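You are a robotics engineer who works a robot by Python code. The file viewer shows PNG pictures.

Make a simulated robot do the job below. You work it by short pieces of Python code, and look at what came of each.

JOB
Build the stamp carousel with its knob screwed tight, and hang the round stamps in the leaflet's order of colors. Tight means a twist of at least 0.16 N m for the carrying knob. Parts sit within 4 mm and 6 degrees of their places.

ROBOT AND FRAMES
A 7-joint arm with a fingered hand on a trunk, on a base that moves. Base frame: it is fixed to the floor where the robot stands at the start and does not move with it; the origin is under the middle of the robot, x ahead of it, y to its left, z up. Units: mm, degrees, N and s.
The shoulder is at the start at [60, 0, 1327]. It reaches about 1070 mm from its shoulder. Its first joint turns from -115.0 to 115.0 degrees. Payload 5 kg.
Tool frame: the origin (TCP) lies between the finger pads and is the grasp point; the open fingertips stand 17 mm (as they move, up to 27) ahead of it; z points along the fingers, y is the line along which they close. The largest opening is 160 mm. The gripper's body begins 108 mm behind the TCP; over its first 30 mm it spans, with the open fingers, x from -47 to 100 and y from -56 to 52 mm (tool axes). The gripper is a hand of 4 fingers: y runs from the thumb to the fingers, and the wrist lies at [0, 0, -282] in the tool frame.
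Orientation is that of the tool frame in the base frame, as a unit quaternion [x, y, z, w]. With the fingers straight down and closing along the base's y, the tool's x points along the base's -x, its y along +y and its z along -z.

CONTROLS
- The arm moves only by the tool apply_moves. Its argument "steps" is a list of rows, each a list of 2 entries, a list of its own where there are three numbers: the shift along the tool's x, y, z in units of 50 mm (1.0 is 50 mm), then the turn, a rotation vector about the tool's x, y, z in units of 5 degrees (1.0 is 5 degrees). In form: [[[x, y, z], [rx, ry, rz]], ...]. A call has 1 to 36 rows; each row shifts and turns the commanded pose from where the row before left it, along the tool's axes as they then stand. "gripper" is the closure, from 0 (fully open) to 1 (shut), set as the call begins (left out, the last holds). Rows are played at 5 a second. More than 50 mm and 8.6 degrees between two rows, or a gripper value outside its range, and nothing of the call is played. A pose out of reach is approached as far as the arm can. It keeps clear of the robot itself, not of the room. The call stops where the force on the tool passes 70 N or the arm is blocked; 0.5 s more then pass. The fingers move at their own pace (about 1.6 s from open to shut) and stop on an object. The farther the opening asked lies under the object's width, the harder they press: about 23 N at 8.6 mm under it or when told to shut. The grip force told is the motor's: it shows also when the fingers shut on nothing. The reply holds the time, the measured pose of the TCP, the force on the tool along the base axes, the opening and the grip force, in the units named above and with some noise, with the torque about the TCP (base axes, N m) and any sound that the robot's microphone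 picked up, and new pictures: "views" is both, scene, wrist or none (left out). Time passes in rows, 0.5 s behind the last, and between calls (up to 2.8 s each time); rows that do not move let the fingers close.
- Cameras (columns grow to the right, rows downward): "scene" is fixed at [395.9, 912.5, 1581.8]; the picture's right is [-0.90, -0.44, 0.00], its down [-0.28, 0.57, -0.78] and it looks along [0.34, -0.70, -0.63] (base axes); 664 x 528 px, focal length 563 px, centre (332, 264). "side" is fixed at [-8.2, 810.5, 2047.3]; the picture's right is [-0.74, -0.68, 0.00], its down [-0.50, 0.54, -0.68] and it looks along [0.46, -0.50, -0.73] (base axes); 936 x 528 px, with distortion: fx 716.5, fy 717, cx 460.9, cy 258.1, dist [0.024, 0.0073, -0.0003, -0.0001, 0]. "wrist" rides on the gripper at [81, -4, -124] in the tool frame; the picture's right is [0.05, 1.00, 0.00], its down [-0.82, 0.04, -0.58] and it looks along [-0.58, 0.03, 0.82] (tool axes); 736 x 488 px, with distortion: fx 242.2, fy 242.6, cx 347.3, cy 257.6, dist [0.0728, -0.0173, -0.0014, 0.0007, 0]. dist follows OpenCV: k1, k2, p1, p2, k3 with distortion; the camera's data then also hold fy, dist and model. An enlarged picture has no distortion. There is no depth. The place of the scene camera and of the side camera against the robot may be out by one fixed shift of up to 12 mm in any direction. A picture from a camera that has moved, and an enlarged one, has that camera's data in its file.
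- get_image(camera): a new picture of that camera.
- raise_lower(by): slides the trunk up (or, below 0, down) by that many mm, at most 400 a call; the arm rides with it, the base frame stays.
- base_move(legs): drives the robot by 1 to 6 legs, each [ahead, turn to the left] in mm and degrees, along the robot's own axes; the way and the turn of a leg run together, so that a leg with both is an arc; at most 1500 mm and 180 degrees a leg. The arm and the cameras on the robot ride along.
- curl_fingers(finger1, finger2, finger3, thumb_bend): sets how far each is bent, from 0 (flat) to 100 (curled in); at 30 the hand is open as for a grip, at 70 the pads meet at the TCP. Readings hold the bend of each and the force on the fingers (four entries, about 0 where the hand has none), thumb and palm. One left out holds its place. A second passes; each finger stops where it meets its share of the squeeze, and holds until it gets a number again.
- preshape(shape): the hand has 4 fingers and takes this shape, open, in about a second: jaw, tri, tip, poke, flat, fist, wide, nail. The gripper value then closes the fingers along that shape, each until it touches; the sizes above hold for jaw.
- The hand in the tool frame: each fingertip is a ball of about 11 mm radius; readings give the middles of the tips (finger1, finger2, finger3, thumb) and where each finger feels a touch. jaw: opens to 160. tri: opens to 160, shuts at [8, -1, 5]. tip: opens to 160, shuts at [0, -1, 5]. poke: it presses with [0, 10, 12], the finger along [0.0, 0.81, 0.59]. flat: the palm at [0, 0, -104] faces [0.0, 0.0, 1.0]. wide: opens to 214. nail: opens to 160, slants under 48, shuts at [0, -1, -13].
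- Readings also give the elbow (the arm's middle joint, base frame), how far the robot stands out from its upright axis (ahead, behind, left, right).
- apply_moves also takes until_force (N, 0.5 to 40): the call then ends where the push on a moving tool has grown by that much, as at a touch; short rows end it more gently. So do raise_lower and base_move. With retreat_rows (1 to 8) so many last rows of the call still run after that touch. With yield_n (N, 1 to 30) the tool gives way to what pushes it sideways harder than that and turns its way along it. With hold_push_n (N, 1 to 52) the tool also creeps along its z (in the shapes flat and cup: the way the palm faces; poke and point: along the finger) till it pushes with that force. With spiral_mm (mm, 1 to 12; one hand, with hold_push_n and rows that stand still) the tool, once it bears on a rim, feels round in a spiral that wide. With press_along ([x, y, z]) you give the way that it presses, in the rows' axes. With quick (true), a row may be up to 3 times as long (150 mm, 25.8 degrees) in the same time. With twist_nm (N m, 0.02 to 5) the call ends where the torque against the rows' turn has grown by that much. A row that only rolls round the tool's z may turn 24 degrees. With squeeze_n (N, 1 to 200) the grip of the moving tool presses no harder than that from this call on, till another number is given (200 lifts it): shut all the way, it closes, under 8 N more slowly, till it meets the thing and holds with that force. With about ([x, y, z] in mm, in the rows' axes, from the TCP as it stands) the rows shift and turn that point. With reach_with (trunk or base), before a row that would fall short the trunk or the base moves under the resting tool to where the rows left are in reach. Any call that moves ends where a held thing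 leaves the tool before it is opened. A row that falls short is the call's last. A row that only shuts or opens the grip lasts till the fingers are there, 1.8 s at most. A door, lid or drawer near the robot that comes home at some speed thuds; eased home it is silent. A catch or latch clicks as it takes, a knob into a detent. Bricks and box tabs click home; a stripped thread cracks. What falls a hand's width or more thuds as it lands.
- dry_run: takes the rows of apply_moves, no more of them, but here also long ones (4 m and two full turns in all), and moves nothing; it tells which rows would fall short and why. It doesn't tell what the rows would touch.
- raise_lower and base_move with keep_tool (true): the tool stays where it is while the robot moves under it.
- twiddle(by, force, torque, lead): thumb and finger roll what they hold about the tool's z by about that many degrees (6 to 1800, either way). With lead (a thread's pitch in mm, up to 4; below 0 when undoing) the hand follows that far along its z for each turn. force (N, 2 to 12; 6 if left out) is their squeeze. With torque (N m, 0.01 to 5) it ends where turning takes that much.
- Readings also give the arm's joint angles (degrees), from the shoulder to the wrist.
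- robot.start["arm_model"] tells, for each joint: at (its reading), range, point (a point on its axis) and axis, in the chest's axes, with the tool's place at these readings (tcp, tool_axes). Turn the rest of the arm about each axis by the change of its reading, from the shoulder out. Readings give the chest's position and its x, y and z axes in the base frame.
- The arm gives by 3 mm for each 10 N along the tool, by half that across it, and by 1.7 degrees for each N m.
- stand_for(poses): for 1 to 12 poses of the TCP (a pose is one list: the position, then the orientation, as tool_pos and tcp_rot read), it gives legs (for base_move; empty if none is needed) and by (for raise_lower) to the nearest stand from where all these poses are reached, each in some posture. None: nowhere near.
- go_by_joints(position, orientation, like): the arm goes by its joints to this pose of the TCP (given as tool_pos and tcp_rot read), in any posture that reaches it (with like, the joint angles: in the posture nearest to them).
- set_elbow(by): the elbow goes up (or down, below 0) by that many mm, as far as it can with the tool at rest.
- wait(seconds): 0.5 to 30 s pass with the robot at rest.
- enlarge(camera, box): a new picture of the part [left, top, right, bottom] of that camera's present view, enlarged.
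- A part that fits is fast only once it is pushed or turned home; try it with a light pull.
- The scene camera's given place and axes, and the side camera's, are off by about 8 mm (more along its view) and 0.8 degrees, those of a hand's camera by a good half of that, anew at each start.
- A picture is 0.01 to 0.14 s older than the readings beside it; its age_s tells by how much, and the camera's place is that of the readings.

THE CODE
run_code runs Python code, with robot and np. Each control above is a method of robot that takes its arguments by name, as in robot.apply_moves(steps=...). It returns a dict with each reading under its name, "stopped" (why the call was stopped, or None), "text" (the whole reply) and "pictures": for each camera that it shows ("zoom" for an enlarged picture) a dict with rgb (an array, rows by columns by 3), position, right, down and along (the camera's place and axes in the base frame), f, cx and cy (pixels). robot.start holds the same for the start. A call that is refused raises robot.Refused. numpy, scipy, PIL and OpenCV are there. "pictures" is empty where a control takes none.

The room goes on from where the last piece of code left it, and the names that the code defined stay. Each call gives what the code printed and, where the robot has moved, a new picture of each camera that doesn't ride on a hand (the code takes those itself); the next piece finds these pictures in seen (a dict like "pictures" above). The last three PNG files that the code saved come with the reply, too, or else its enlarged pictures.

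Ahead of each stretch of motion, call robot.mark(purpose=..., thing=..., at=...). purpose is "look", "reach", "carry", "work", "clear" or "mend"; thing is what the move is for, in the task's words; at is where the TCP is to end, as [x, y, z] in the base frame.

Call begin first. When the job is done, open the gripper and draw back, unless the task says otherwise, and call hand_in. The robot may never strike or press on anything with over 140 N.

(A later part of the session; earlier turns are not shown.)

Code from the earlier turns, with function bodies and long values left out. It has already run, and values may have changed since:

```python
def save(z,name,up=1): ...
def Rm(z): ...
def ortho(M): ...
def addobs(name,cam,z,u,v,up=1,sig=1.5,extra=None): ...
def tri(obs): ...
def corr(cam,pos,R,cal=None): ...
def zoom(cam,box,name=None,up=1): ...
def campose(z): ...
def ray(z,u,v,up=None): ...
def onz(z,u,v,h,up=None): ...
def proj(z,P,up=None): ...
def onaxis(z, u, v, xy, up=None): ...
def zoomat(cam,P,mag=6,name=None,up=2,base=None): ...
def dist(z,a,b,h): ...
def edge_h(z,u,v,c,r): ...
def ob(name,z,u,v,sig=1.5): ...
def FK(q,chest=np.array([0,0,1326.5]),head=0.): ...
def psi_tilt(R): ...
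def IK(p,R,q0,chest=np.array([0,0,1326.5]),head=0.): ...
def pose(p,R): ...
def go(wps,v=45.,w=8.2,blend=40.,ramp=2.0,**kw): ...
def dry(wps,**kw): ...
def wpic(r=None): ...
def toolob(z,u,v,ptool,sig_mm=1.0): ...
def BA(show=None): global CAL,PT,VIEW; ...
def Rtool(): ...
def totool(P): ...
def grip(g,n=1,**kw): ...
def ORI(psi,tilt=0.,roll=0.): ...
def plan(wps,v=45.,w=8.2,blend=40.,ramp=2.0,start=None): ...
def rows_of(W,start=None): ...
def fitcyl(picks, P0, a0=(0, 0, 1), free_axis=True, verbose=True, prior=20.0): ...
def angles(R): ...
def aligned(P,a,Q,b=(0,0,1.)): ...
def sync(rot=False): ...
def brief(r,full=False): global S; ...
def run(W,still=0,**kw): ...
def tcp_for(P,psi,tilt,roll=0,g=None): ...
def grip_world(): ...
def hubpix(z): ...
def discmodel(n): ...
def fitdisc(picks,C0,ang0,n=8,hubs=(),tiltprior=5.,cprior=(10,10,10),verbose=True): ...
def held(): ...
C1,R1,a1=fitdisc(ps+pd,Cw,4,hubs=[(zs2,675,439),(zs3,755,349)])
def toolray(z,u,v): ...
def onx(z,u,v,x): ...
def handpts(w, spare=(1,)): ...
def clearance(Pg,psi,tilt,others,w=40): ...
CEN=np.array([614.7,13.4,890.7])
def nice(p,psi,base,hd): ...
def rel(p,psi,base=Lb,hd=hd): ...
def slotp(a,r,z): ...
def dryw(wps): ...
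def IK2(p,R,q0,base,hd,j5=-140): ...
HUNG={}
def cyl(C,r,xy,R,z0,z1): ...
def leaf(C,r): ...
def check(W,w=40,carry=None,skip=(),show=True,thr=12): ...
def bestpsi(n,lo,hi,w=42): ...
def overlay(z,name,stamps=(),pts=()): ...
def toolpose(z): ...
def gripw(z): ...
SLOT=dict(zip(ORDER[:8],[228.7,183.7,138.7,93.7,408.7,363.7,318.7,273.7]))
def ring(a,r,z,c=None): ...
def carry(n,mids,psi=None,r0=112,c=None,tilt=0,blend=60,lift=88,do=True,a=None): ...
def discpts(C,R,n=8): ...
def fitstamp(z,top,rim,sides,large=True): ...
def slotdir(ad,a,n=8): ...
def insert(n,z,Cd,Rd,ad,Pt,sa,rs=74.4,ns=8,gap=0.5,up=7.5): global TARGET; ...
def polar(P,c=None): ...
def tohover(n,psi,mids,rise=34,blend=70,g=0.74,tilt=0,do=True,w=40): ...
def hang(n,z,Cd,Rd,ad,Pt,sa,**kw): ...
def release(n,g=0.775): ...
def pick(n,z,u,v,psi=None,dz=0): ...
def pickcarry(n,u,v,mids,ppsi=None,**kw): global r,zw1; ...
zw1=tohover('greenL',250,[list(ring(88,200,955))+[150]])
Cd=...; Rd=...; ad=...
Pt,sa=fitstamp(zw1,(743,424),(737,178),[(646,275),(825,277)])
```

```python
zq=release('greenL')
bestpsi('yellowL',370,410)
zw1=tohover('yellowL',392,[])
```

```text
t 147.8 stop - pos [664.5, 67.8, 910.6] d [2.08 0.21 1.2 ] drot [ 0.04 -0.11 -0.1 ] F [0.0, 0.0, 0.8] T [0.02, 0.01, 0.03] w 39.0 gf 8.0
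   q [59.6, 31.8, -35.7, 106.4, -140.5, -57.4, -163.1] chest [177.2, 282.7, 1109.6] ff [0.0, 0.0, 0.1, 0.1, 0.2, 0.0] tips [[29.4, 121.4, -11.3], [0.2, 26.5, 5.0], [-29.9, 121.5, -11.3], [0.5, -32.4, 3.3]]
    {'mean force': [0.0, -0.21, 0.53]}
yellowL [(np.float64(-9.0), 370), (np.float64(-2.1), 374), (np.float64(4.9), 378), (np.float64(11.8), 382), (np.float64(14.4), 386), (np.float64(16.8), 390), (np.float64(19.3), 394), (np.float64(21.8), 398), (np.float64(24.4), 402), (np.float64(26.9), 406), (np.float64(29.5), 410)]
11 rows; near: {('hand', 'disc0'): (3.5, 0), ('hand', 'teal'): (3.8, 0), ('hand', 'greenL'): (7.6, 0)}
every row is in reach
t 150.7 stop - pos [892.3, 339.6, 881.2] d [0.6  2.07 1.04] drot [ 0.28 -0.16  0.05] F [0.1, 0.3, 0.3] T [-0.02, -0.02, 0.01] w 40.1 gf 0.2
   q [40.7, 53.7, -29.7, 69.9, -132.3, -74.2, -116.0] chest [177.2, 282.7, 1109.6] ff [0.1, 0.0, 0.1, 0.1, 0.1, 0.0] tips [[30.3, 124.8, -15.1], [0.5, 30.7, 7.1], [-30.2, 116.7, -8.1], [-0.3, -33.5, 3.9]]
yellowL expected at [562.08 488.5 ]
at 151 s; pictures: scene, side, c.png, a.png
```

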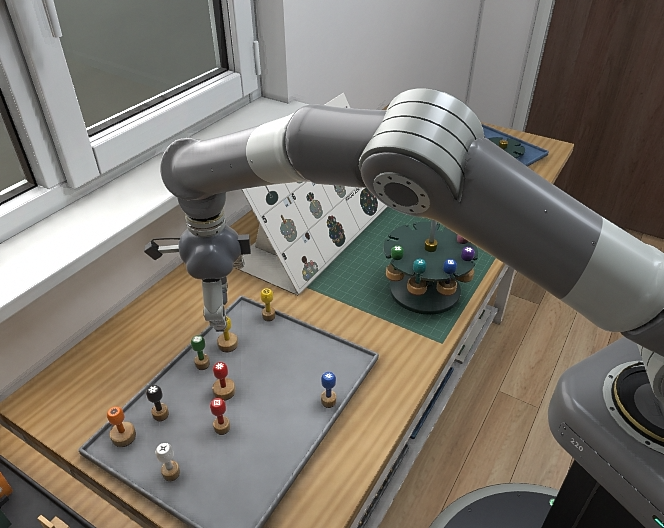

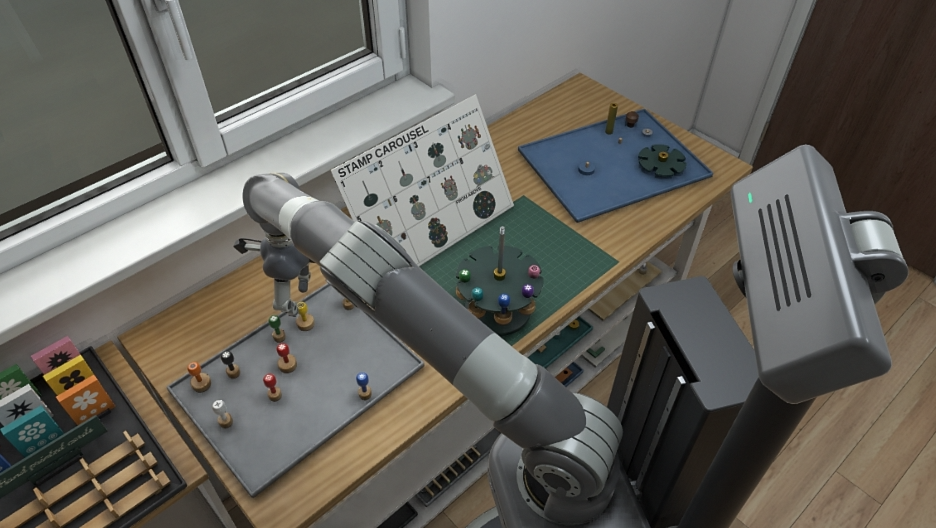

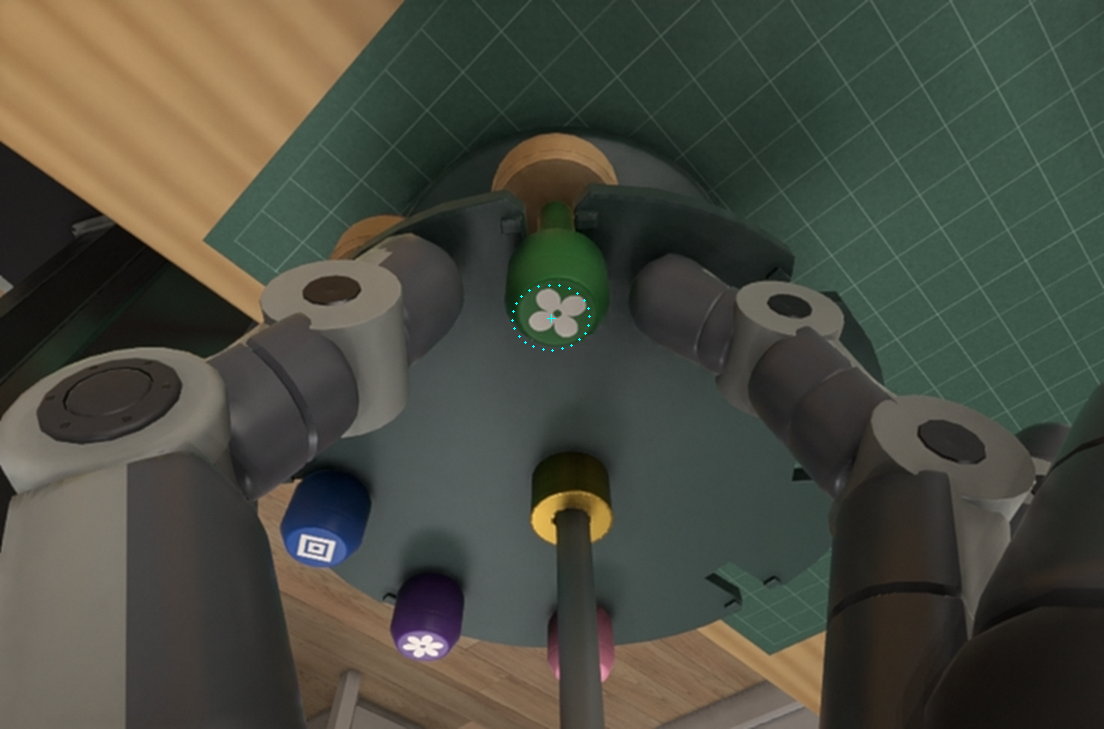

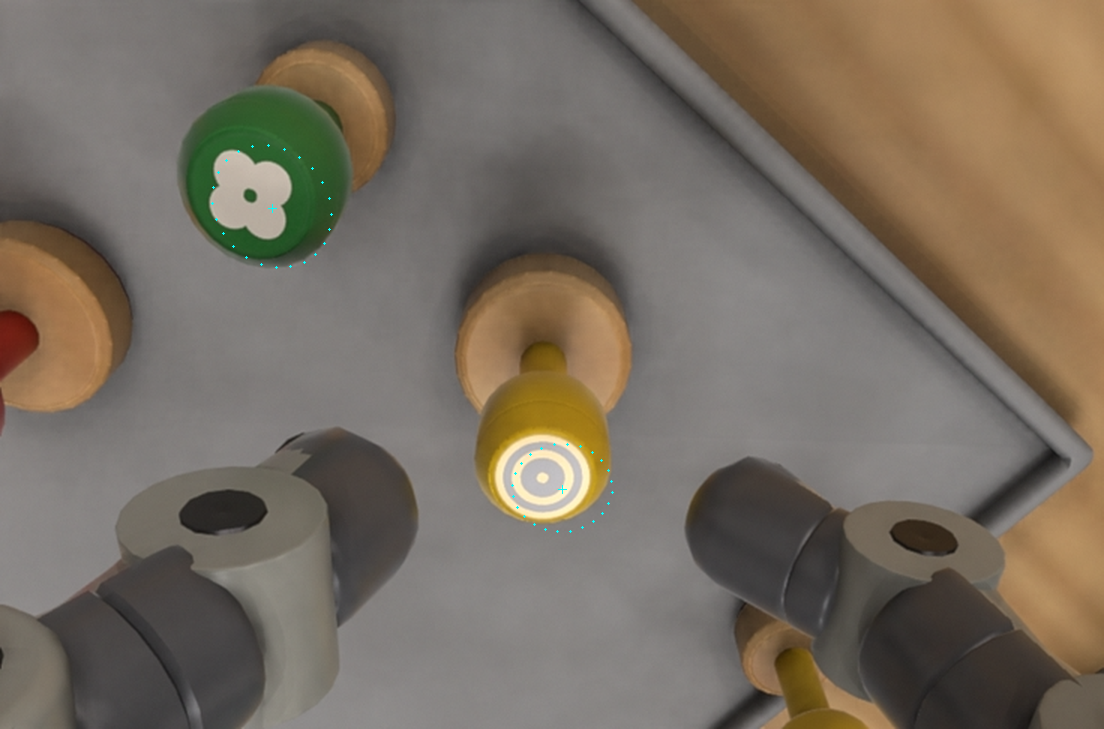

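```python
save(zw1,'a.png',zw1['up'])
```

```text
at 151 s; pictures: a.png
```

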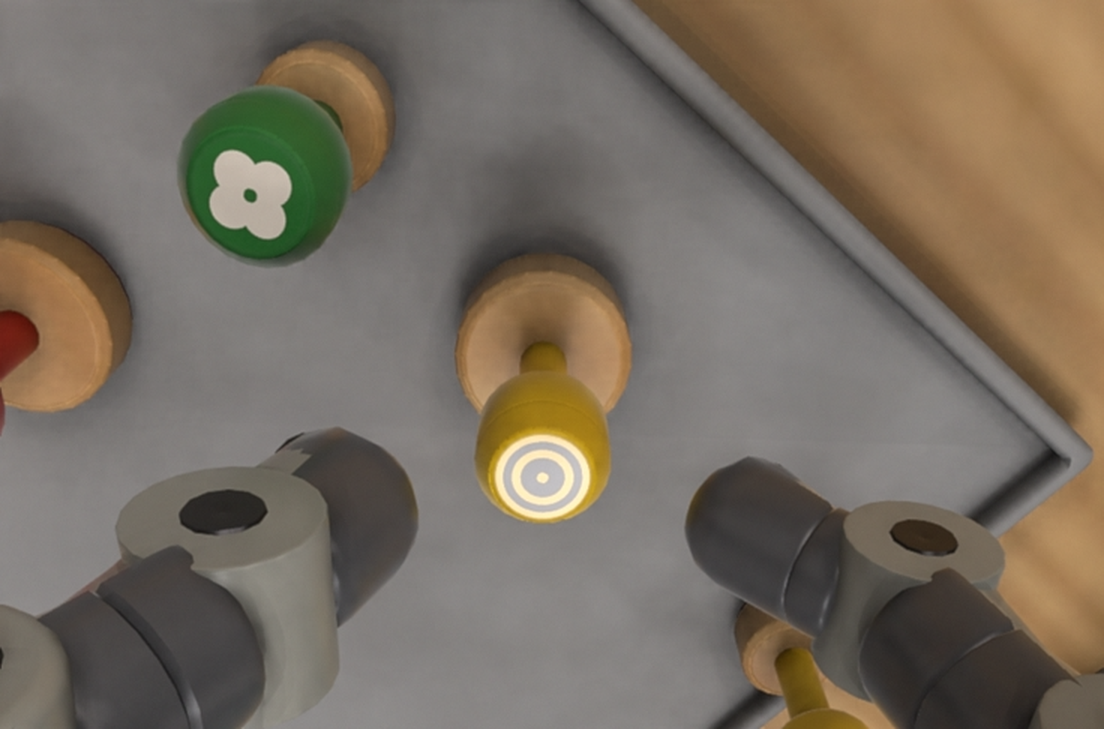

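```python
SLOT.update(yellowL=361.5,orange=316.5,redL=271.5)
pickcarry('yellowL',543,477,[list(ring(45,190,945))+[375], list(ring(15,140,935))+[365]])
```

```text
picture pose [893.89 341.7  877.23] reading [892.15 339.88 877.  ]
yellowL seen at [891.47 341.72 855.96] move [ -2.41   0.02 -28.47]
4 rows; near: {}
t 152.0 stop - pos [890.4, 339.8, 852.1] d [1.11 2.25 0.41] drot [ 0.28 -0.16  0.05] F [-0.2, 0.0, -0.3] T [0.0, -0.01, 0.01] w 40.1 gf 0.1
   q [41.1, 55.2, -28.4, 71.3, -133.4, -70.3, -117.7] chest [177.3, 282.7, 1109.7] ff [0.0, 0.1, 0.0, 0.0, 0.0, 0.1] tips [[30.3, 124.8, -15.1], [0.5, 30.7, 7.1], [-29.9, 122.6, -13.2], [-0.3, -33.5, 3.9]]
err [ 0.51  0.18 -0.63]
t 153.7 stop - pos [890.5, 339.8, 852.2] d [1.21 2.25 0.51] drot [ 0.28 -0.16  0.05] F [0.2, -0.6, 0.9] T [0.05, -0.01, 0.02] w 20.7 gf 7.8
   q [41.1, 55.2, -28.4, 71.3, -133.4, -70.3, -117.7] chest [177.3, 282.7, 1109.7] ff [0.0, 6.9, 0.0, 0.0, 6.8, 0.0] tips [[30.3, 112.7, -5.3], [0.0, 18.5, 6.0], [-30.1, 112.9, -4.9], [-0.1, -23.1, 3.8]]
    {'mean force': [0.25, 0.01, 0.39], 'touch': [None, [0.7, 10.9, 6.0], None, [-0.8, -11.7, 3.9]]}
13 rows; near: {('load', 'disc0'): (10.5, 12)}
every row is in reach
t 157.0 stop - pos [727.9, 16.5, 920.1] d [1.23 0.47 0.4 ] drot [ 0.   -0.11  0.33] F [-0.4, -0.4, -0.4] T [0.02, 0.01, 0.02] w 20.7 gf 7.6
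   q [62.0, 42.7, -39.8, 88.7, -130.4, -70.1, -124.6] chest [178.4, 282.9, 1107.8] ff [0.1, 6.8, 0.1, 0.0, 6.8, 0.1] tips [[29.6, 93.9, 4.3], [0.0, 18.5, 6.0], [-30.6, 96.0, 4.2], [-0.1, -23.1, 3.8]]
    {'touch': [None, [1.1, 11.6, 6.0], None, [-2.0, -11.8, 4.9]]}
at 157 s; pictures: scene, side, a.png
```

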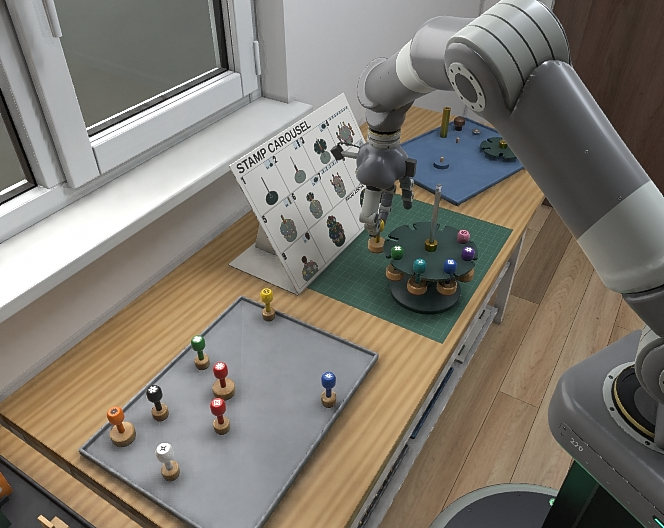

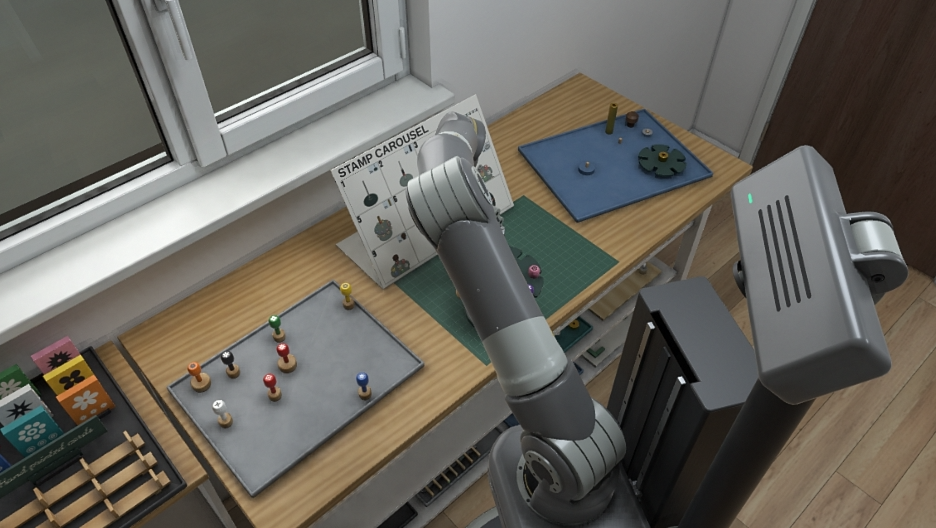

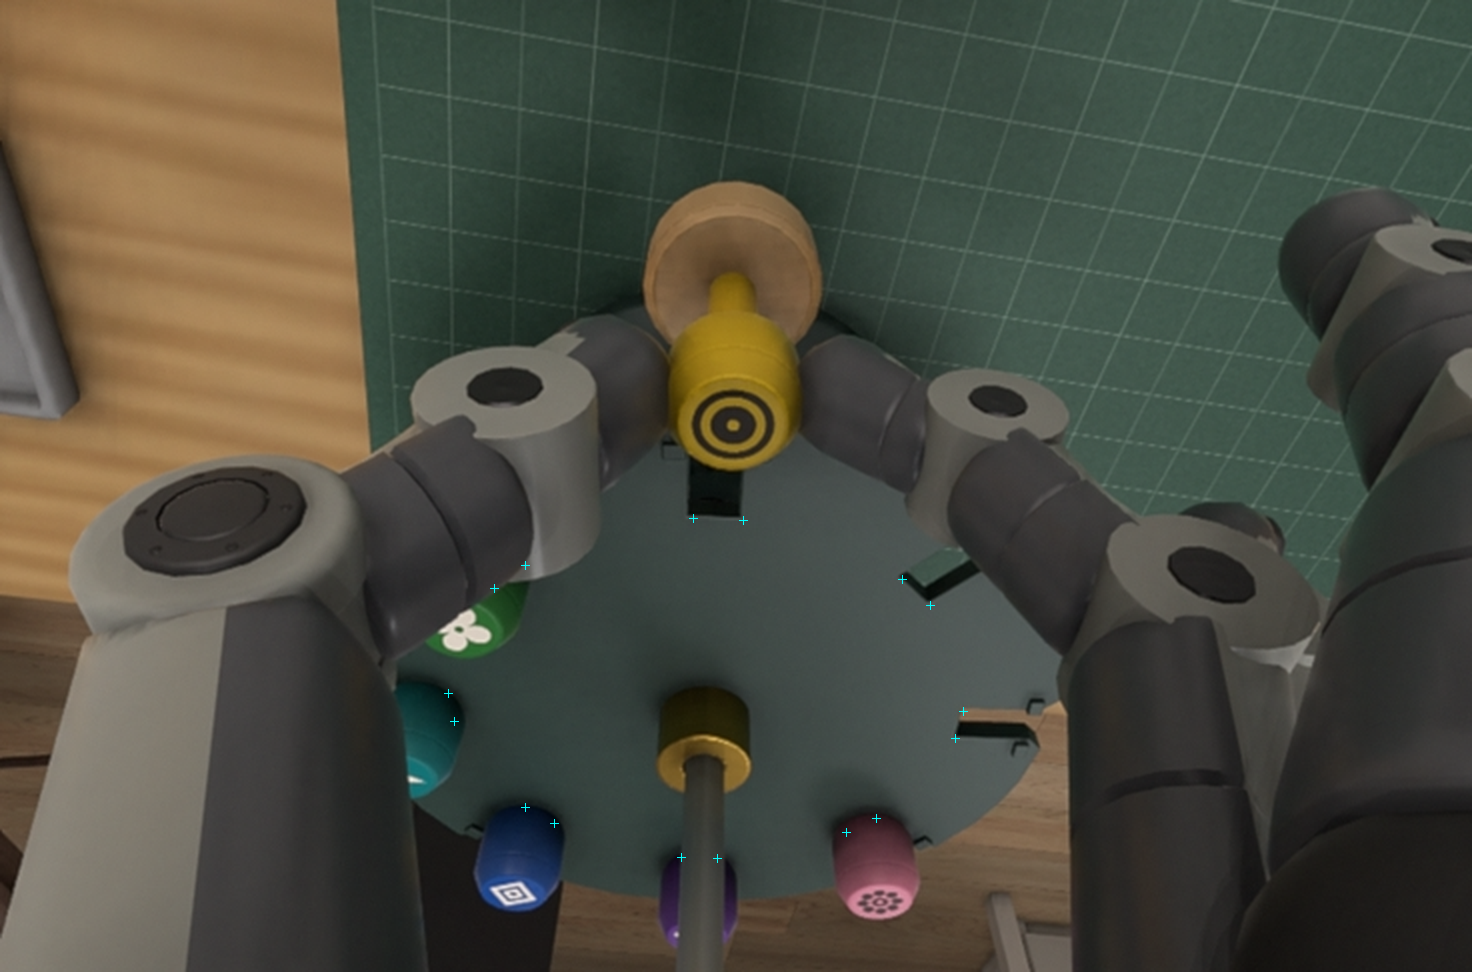

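```python
Cd,Rd,ad=fitdisc([(zw1,*p) for p in [(688,515),(742,517),(902,575),(927,601),(961,709),(955,737)]],C1,ad,hubs=[(zw1,703,763)],cprior=(5,5,2),tiltprior=1.0)
Pt,sa=fitstamp(zw1,(733,425),(735,181),[(643,280),(822,275)])
zq=hang('yellowL',zw1,Cd,Rd,ad,Pt,sa,gap=2.0,rs=74.2)
```

```text
C [613.42  16.05 890.9 ] ang 2.06 normal lean [-0.21  0.5 ] idx [1, 0, 15, 14, 13, 12] maxres [0.38 0.4  0.43 0.24 0.28 0.32 0.21]
stamp top [727.41  18.68 924.5 ] lean [0.31 0.41] res [ 0.   -0.01 -0.01]
7 rows; near: {('hand', 'disc0'): (2.9, 6)}
t 159.5 stop - pos [688.0, 17.5, 910.7] d [1.04 1.25 0.36] drot [0.   0.   0.33] F [-0.4, -0.2, -0.5] T [-0.02, -0.01, 0.05] w 20.7 gf 7.9
   q [61.2, 39.7, -41.1, 96.4, -131.7, -65.2, -129.9] chest [178.3, 282.8, 1107.8] ff [0.0, 6.9, 0.1, 0.0, 6.8, 0.1] tips [[29.6, 93.9, 4.3], [0.0, 18.5, 6.0], [-30.6, 96.0, 4.2], [-0.1, -23.1, 3.8]]
    {'touch': [None, [1.3, 10.1, 6.2], None, [-0.5, -12.8, 4.2]]}
err [ 0.36 -0.43 -1.75] radial 0.34030335316493654
at 160 s; pictures: scene, side, b.png
```

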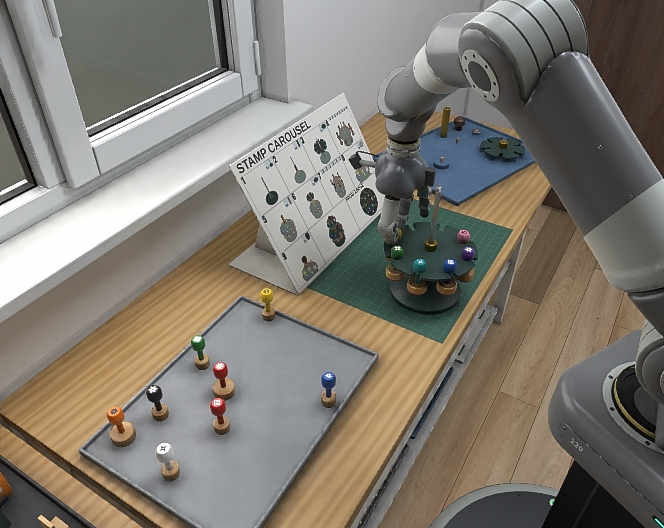

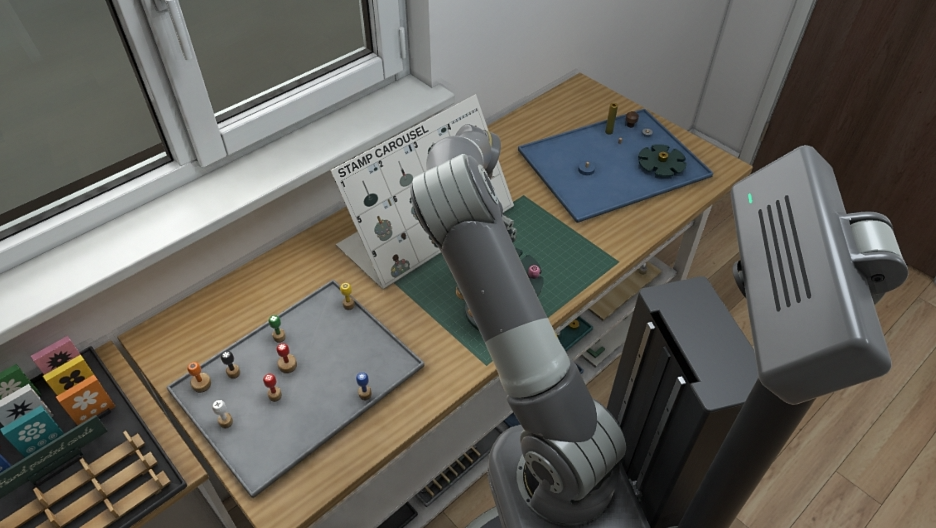

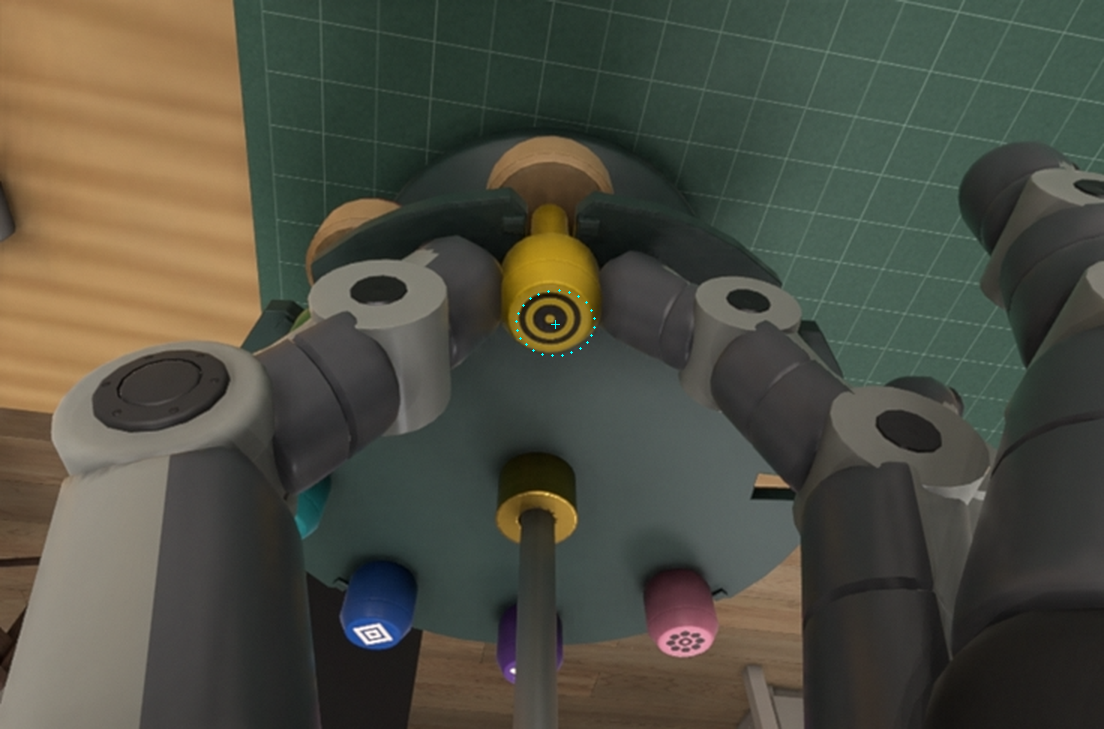

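```python
bestpsi('orange',290,390)
for psi in (316,330,345,370):
    print(psi); tohover('orange',psi,[[780,200,975,(361.5+psi)/2]],do=False)
```

```text
orange [(np.float64(-1.7), 290), (np.float64(4.9), 294), (np.float64(11.8), 298), (np.float64(11.0), 302), (np.float64(8.3), 306), (np.float64(6.2), 310), (np.float64(5.0), 314), (np.float64(3.7), 318), (np.float64(1.7), 322), (np.float64(0.2), 326), (np.float64(-0.7), 330), (np.float64(-1.0), 334), (np.float64(-0.8), 338), (np.float64(-0.9), 342), (np.float64(-0.5), 346), (np.float64(0.6), 350), (np.float64(2.3), 354), (np.float64(4.5), 358), (np.float64(5.3), 362), (np.float64(6.8), 366), (np.float64(9.1), 370), (np.float64(12.0), 374), (np.float64(15.5), 378), (np.float64(19.3), 382), (np.float64(23.3), 386), (np.float64(27.5), 390)]
316
17 rows; near: {('hand', 'disc0'): (5.7, 0), ('hand', 'greenL'): (4.6, 0)}
every row is in reach
330
17 rows; near: {('hand', 'disc0'): (5.7, 0), ('hand', 'greenL'): (4.6, 0)}
every row is in reach
345
17 rows; near: {('hand', 'disc0'): (5.7, 0), ('hand', 'greenL'): (4.6, 0)}
every row is in reach
370
17 rows; near: {('hand', 'disc0'): (5.7, 0), ('hand', 'greenL'): (4.6, 0)}
every row is in reach
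at 160 s; pictures: scene, side
```

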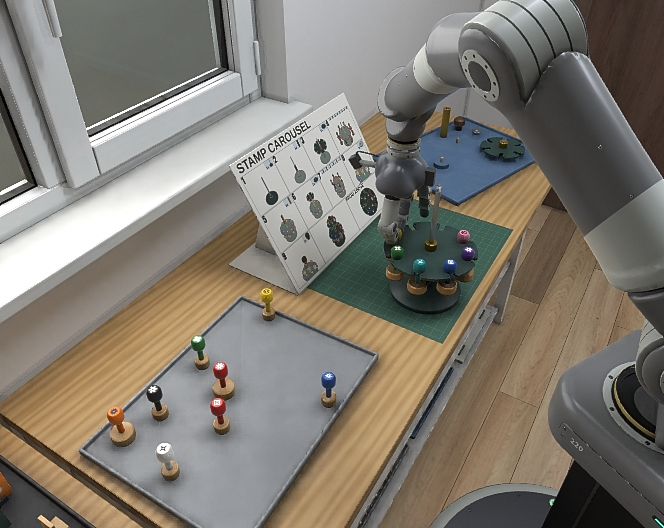

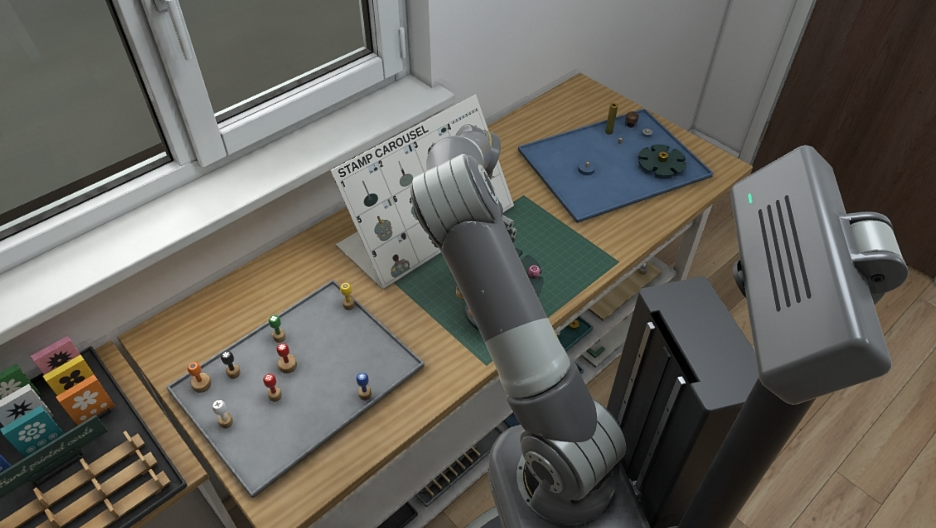

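```python
release('yellowL')
zw1=tohover('orange',378,[[780,200,970,368]])
```

```text
t 161.0 stop - pos [688.1, 17.4, 910.8] d [1.14 1.15 0.46] drot [-0.11 -0.12  0.33] F [0.3, -0.2, -0.5] T [0.02, 0.01, 0.0] w 35.3 gf 0.0
   q [61.2, 39.7, -41.2, 96.4, -131.7, -65.2, -129.9] chest [178.3, 282.8, 1107.8] ff [0.0, 0.1, 0.1, 0.1, 0.1, 0.0] tips [[30.4, 123.9, -13.9], [-0.1, 28.4, 7.0], [-30.0, 123.5, -13.6], [0.0, -31.0, 4.7]]
    {'mean force': [-0.03, -0.08, -0.14]}
17 rows; near: {('hand', 'disc0'): (5.7, 0), ('hand', 'greenL'): (4.6, 0), ('hand', 'yellowL'): (5.7, 0)}
every row is in reach
t 164.9 stop - pos [924.8, 579.9, 882.7] d [-0.82  0.99  2.51] drot [0.   0.   0.06] F [-0.6, -0.1, 0.6] T [0.0, 0.01, -0.03] w 40.9 gf 0.0
   q [29.1, 67.1, -28.1, 41.3, -126.5, -90.4, -71.3] chest [178.0, 281.9, 1109.2] ff [0.1, 0.0, 0.1, 0.0, 0.1, 0.0] tips [[30.4, 123.9, -13.9], [0.8, 31.4, 6.5], [-29.5, 124.2, -14.4], [-0.8, -33.1, 4.8]]
orange expected at [570.76 456.54]
at 165 s; pictures: scene, side, c.png, a.png
```

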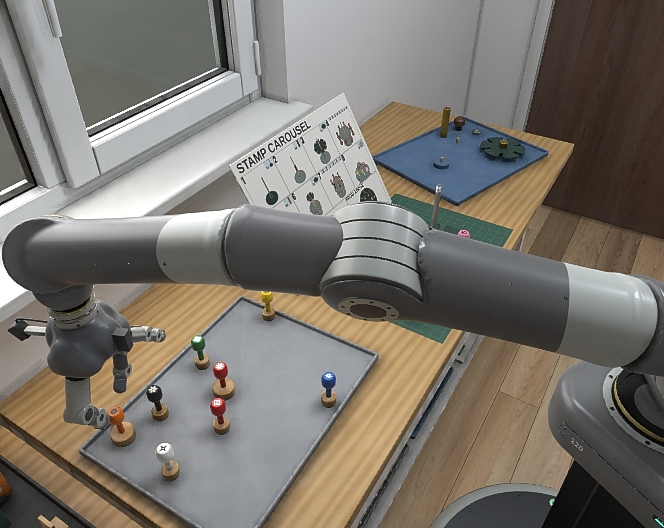

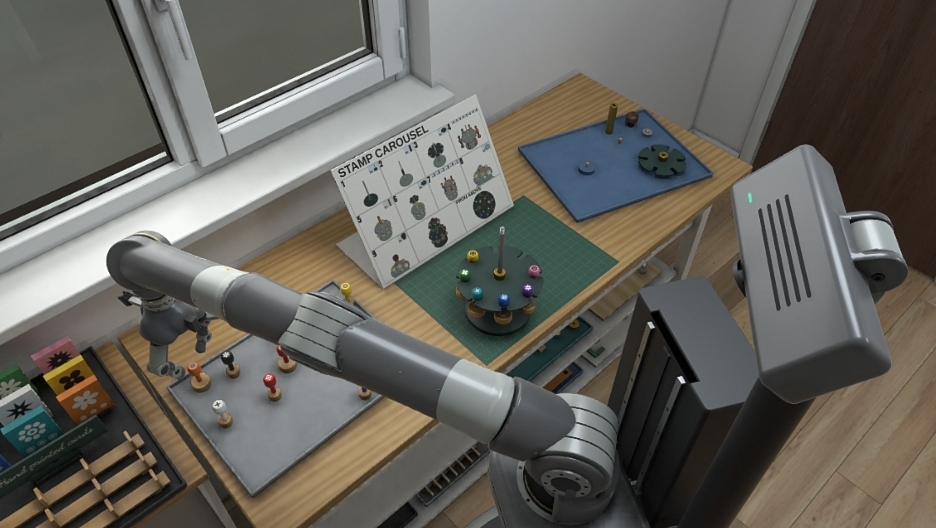

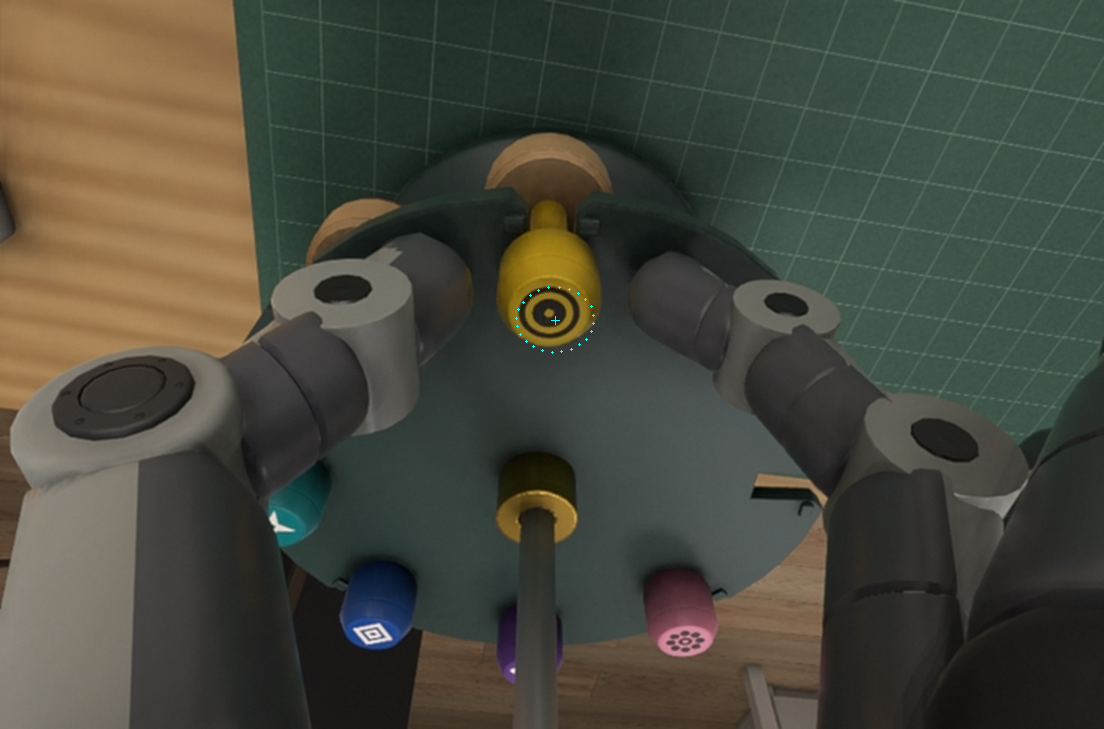

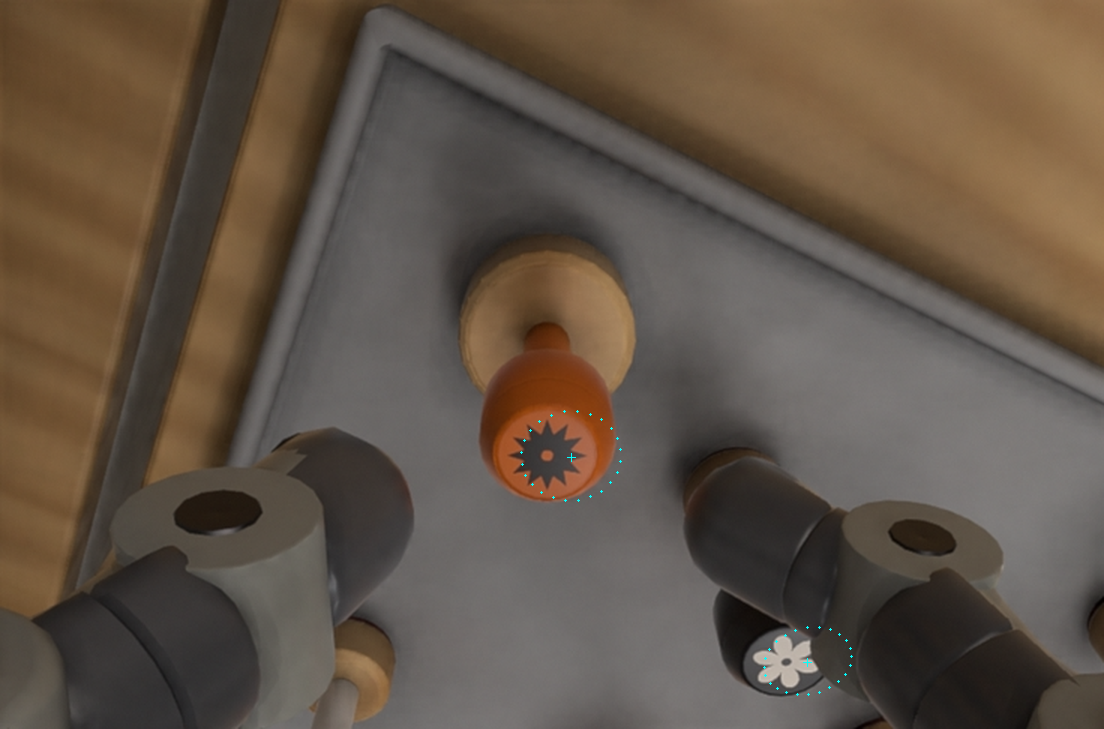

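```python
pickcarry('orange',547.5,455.5,[list(ring(30,175,950))+[360], list(ring(-5,140,940))+[345], list(ring(-30,128,930))+[326]],blend=45)
```

```text
picture pose [923.93 582.18 879.89] reading [924.71 580.19 878.5 ]
orange seen at [924.88 583.19 857.22] move [  0.95   1.02 -29.87]
4 rows; near: {}
t 166.2 stop - pos [927.2, 580.2, 854.4] d [0.63 0.27 4.07] drot [ 0.02 -0.11  0.06] F [-0.8, 1.1, -0.5] T [0.0, 0.0, -0.03] w 40.9 gf 0.1
   q [29.1, 69.7, -28.4, 40.7, -126.4, -88.1, -72.4] chest [178.2, 281.9, 1109.1] ff [0.0, 0.1, 0.0, 0.0, 0.0, 0.1] tips [[30.4, 123.9, -13.9], [0.8, 31.4, 6.5], [-29.5, 124.2, -14.4], [-0.8, -33.1, 4.8]]
err [ 1.46 -0.71  1.57]
t 167.9 stop - pos [927.4, 580.2, 854.0] d [0.83 0.27 3.67] drot [ 0.02 -0.11  0.06] F [0.1, -0.4, -0.4] T [-0.01, 0.02, 0.02] w 20.6 gf 7.6
   q [29.1, 69.7, -28.4, 40.7, -126.4, -88.0, -72.4] chest [178.3, 281.8, 1109.1] ff [0.1, 6.7, 0.0, 0.0, 6.7, 0.0] tips [[29.6, 113.5, -4.0], [-0.4, 18.4, 6.1], [-29.9, 112.5, -5.3], [-0.4, -22.5, 3.8]]
    {'mean force': [-0.07, 0.01, 0.23], 'touch': [None, [-1.2, 10.8, 4.4], None, [-1.5, -13.2, 4.4]]}
21 rows; near: {('load', 'disc0'): (9.7, 19)}
every row is in reach
t 172.7 stop - pos [696.3, -62.2, 919.7] d [0.56 1.71 0.  ] drot [ 0.13 -0.3   0.17] F [-0.4, 0.6, 0.0] T [-0.01, -0.05, 0.03] w 20.1 gf 8.1
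   q [68.2, 47.6, -44.9, 83.8, -123.2, -74.7, -88.0] chest [178.7, 282.2, 1108.7] ff [0.1, 6.4, 0.0, 0.0, 6.4, 0.1] tips [[30.3, 93.5, 5.3], [-0.4, 18.4, 6.1], [-29.9, 93.4, 5.1], [-0.4, -22.5, 3.8]]
    {'touch': [None, [0.2, 11.1, 6.2], None, [0.4, -11.8, 4.2]]}
at 173 s; pictures: scene, side, a.png
```

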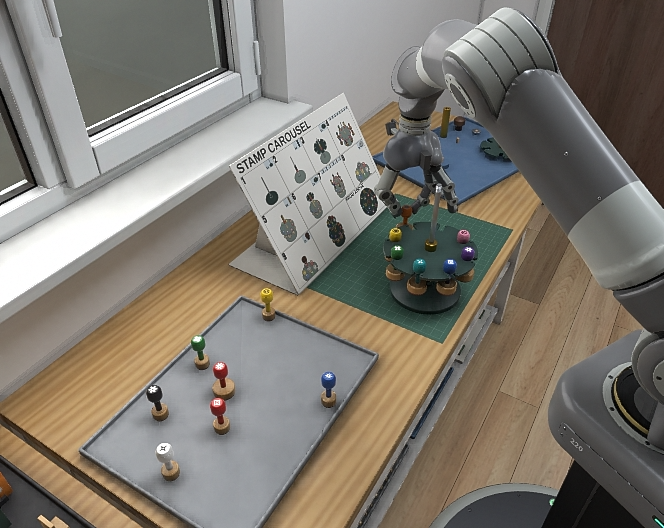

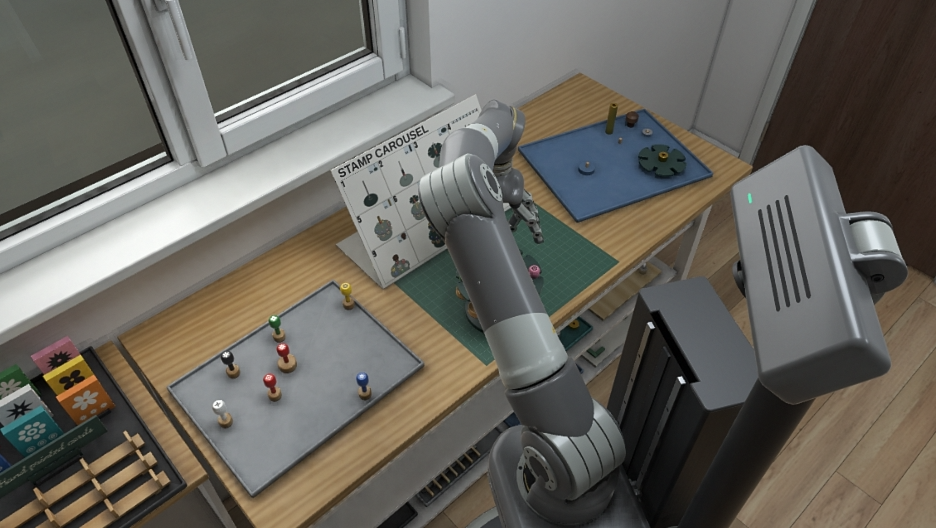

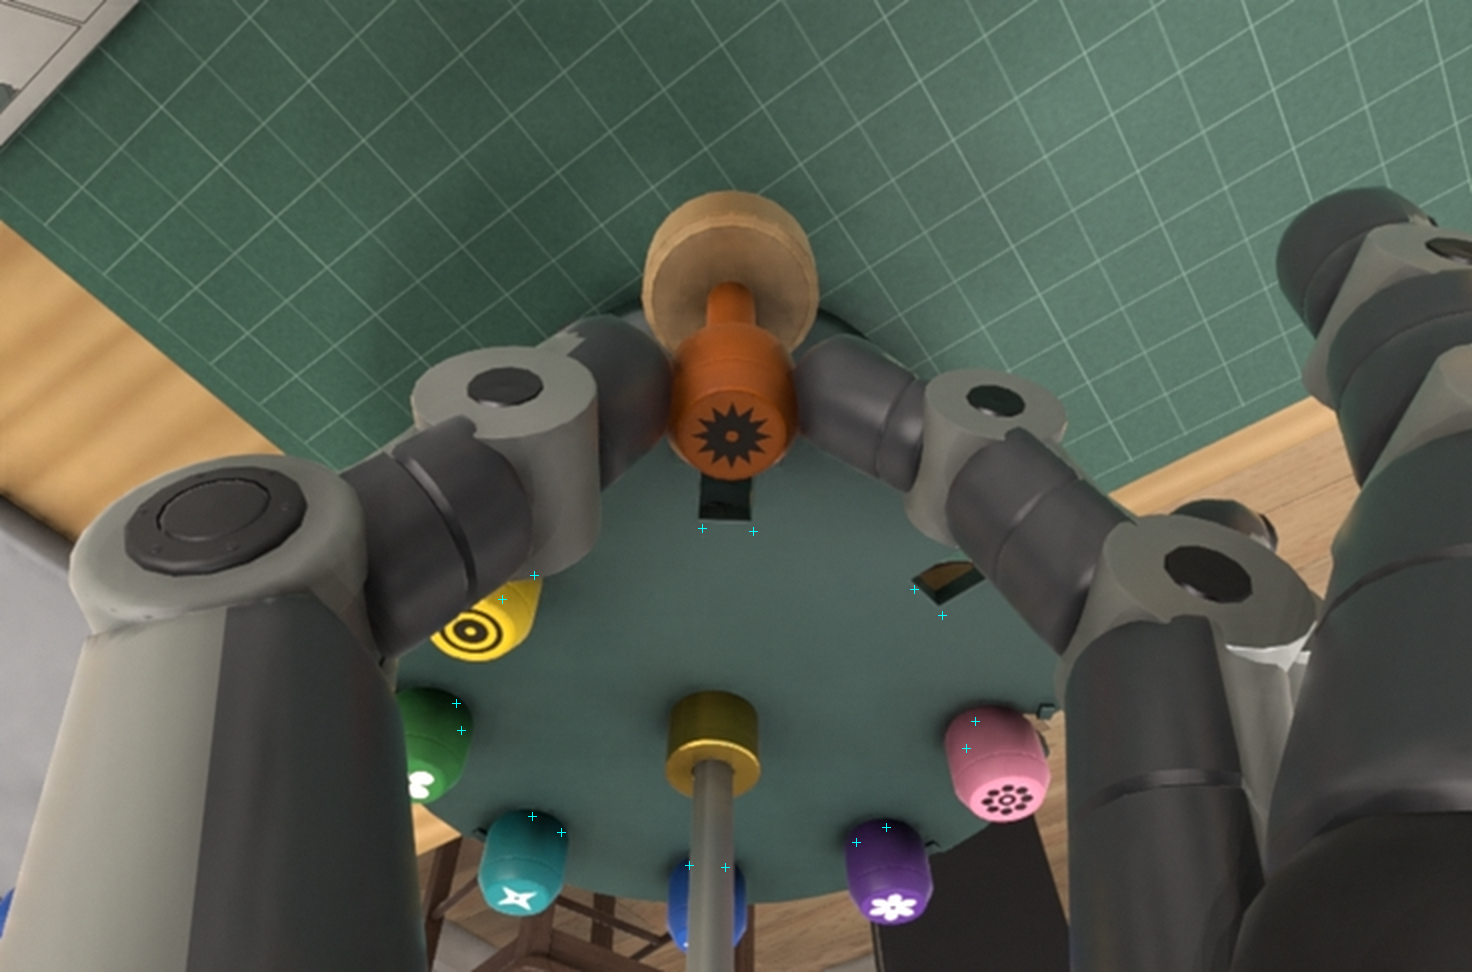

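```python
Cd,Rd,ad=fitdisc([(zw1,*p) for p in [(698,519),(751,520),(912,579),(938,605)]],C1,ad,hubs=[(zw1,713,767)],cprior=(5,5,2),tiltprior=1.0)
Pt,sa=fitstamp(zw1,(731,436),(732,190),[(641,290),(819,285)])
zq=hang('orange',zw1,Cd,Rd,ad,Pt,sa,gap=2.0,rs=74.2)
```

```text
C [615.23  15.22 889.26] ang 2.21 normal lean [-0.56  0.7 ] idx [15, 14, 13, 12] maxres [0.26 0.2  0.2  0.22 0.12]
stamp top [697.39 -59.95 921.87] lean [ 0.   -0.05] res [ 0.01 -0.04 -0.04]
6 rows; near: {('hand', 'disc0'): (4.8, 5)}
t 174.9 stop - pos [670.0, -37.2, 913.8] d [1.98 1.96 1.56] drot [ 0.02 -0.26  0.17] F [-0.2, -0.8, -0.8] T [0.02, 0.02, -0.01] w 20.1 gf 8.0
   q [64.3, 44.0, -46.6, 92.6, -124.7, -69.7, -91.9] chest [178.8, 282.2, 1108.7] ff [0.0, 6.4, 0.1, 0.0, 6.4, 0.0] tips [[30.3, 93.5, 5.3], [-0.4, 18.4, 6.1], [-29.9, 93.4, 5.1], [-0.4, -22.5, 3.8]]
    {'touch': [None, [-1.0, 11.4, 5.3], None, [0.2, -12.3, 4.4]]}
err [-0.38  0.27  2.09] radial -0.43309035144483926
at 175 s; pictures: scene, side, b.png
```

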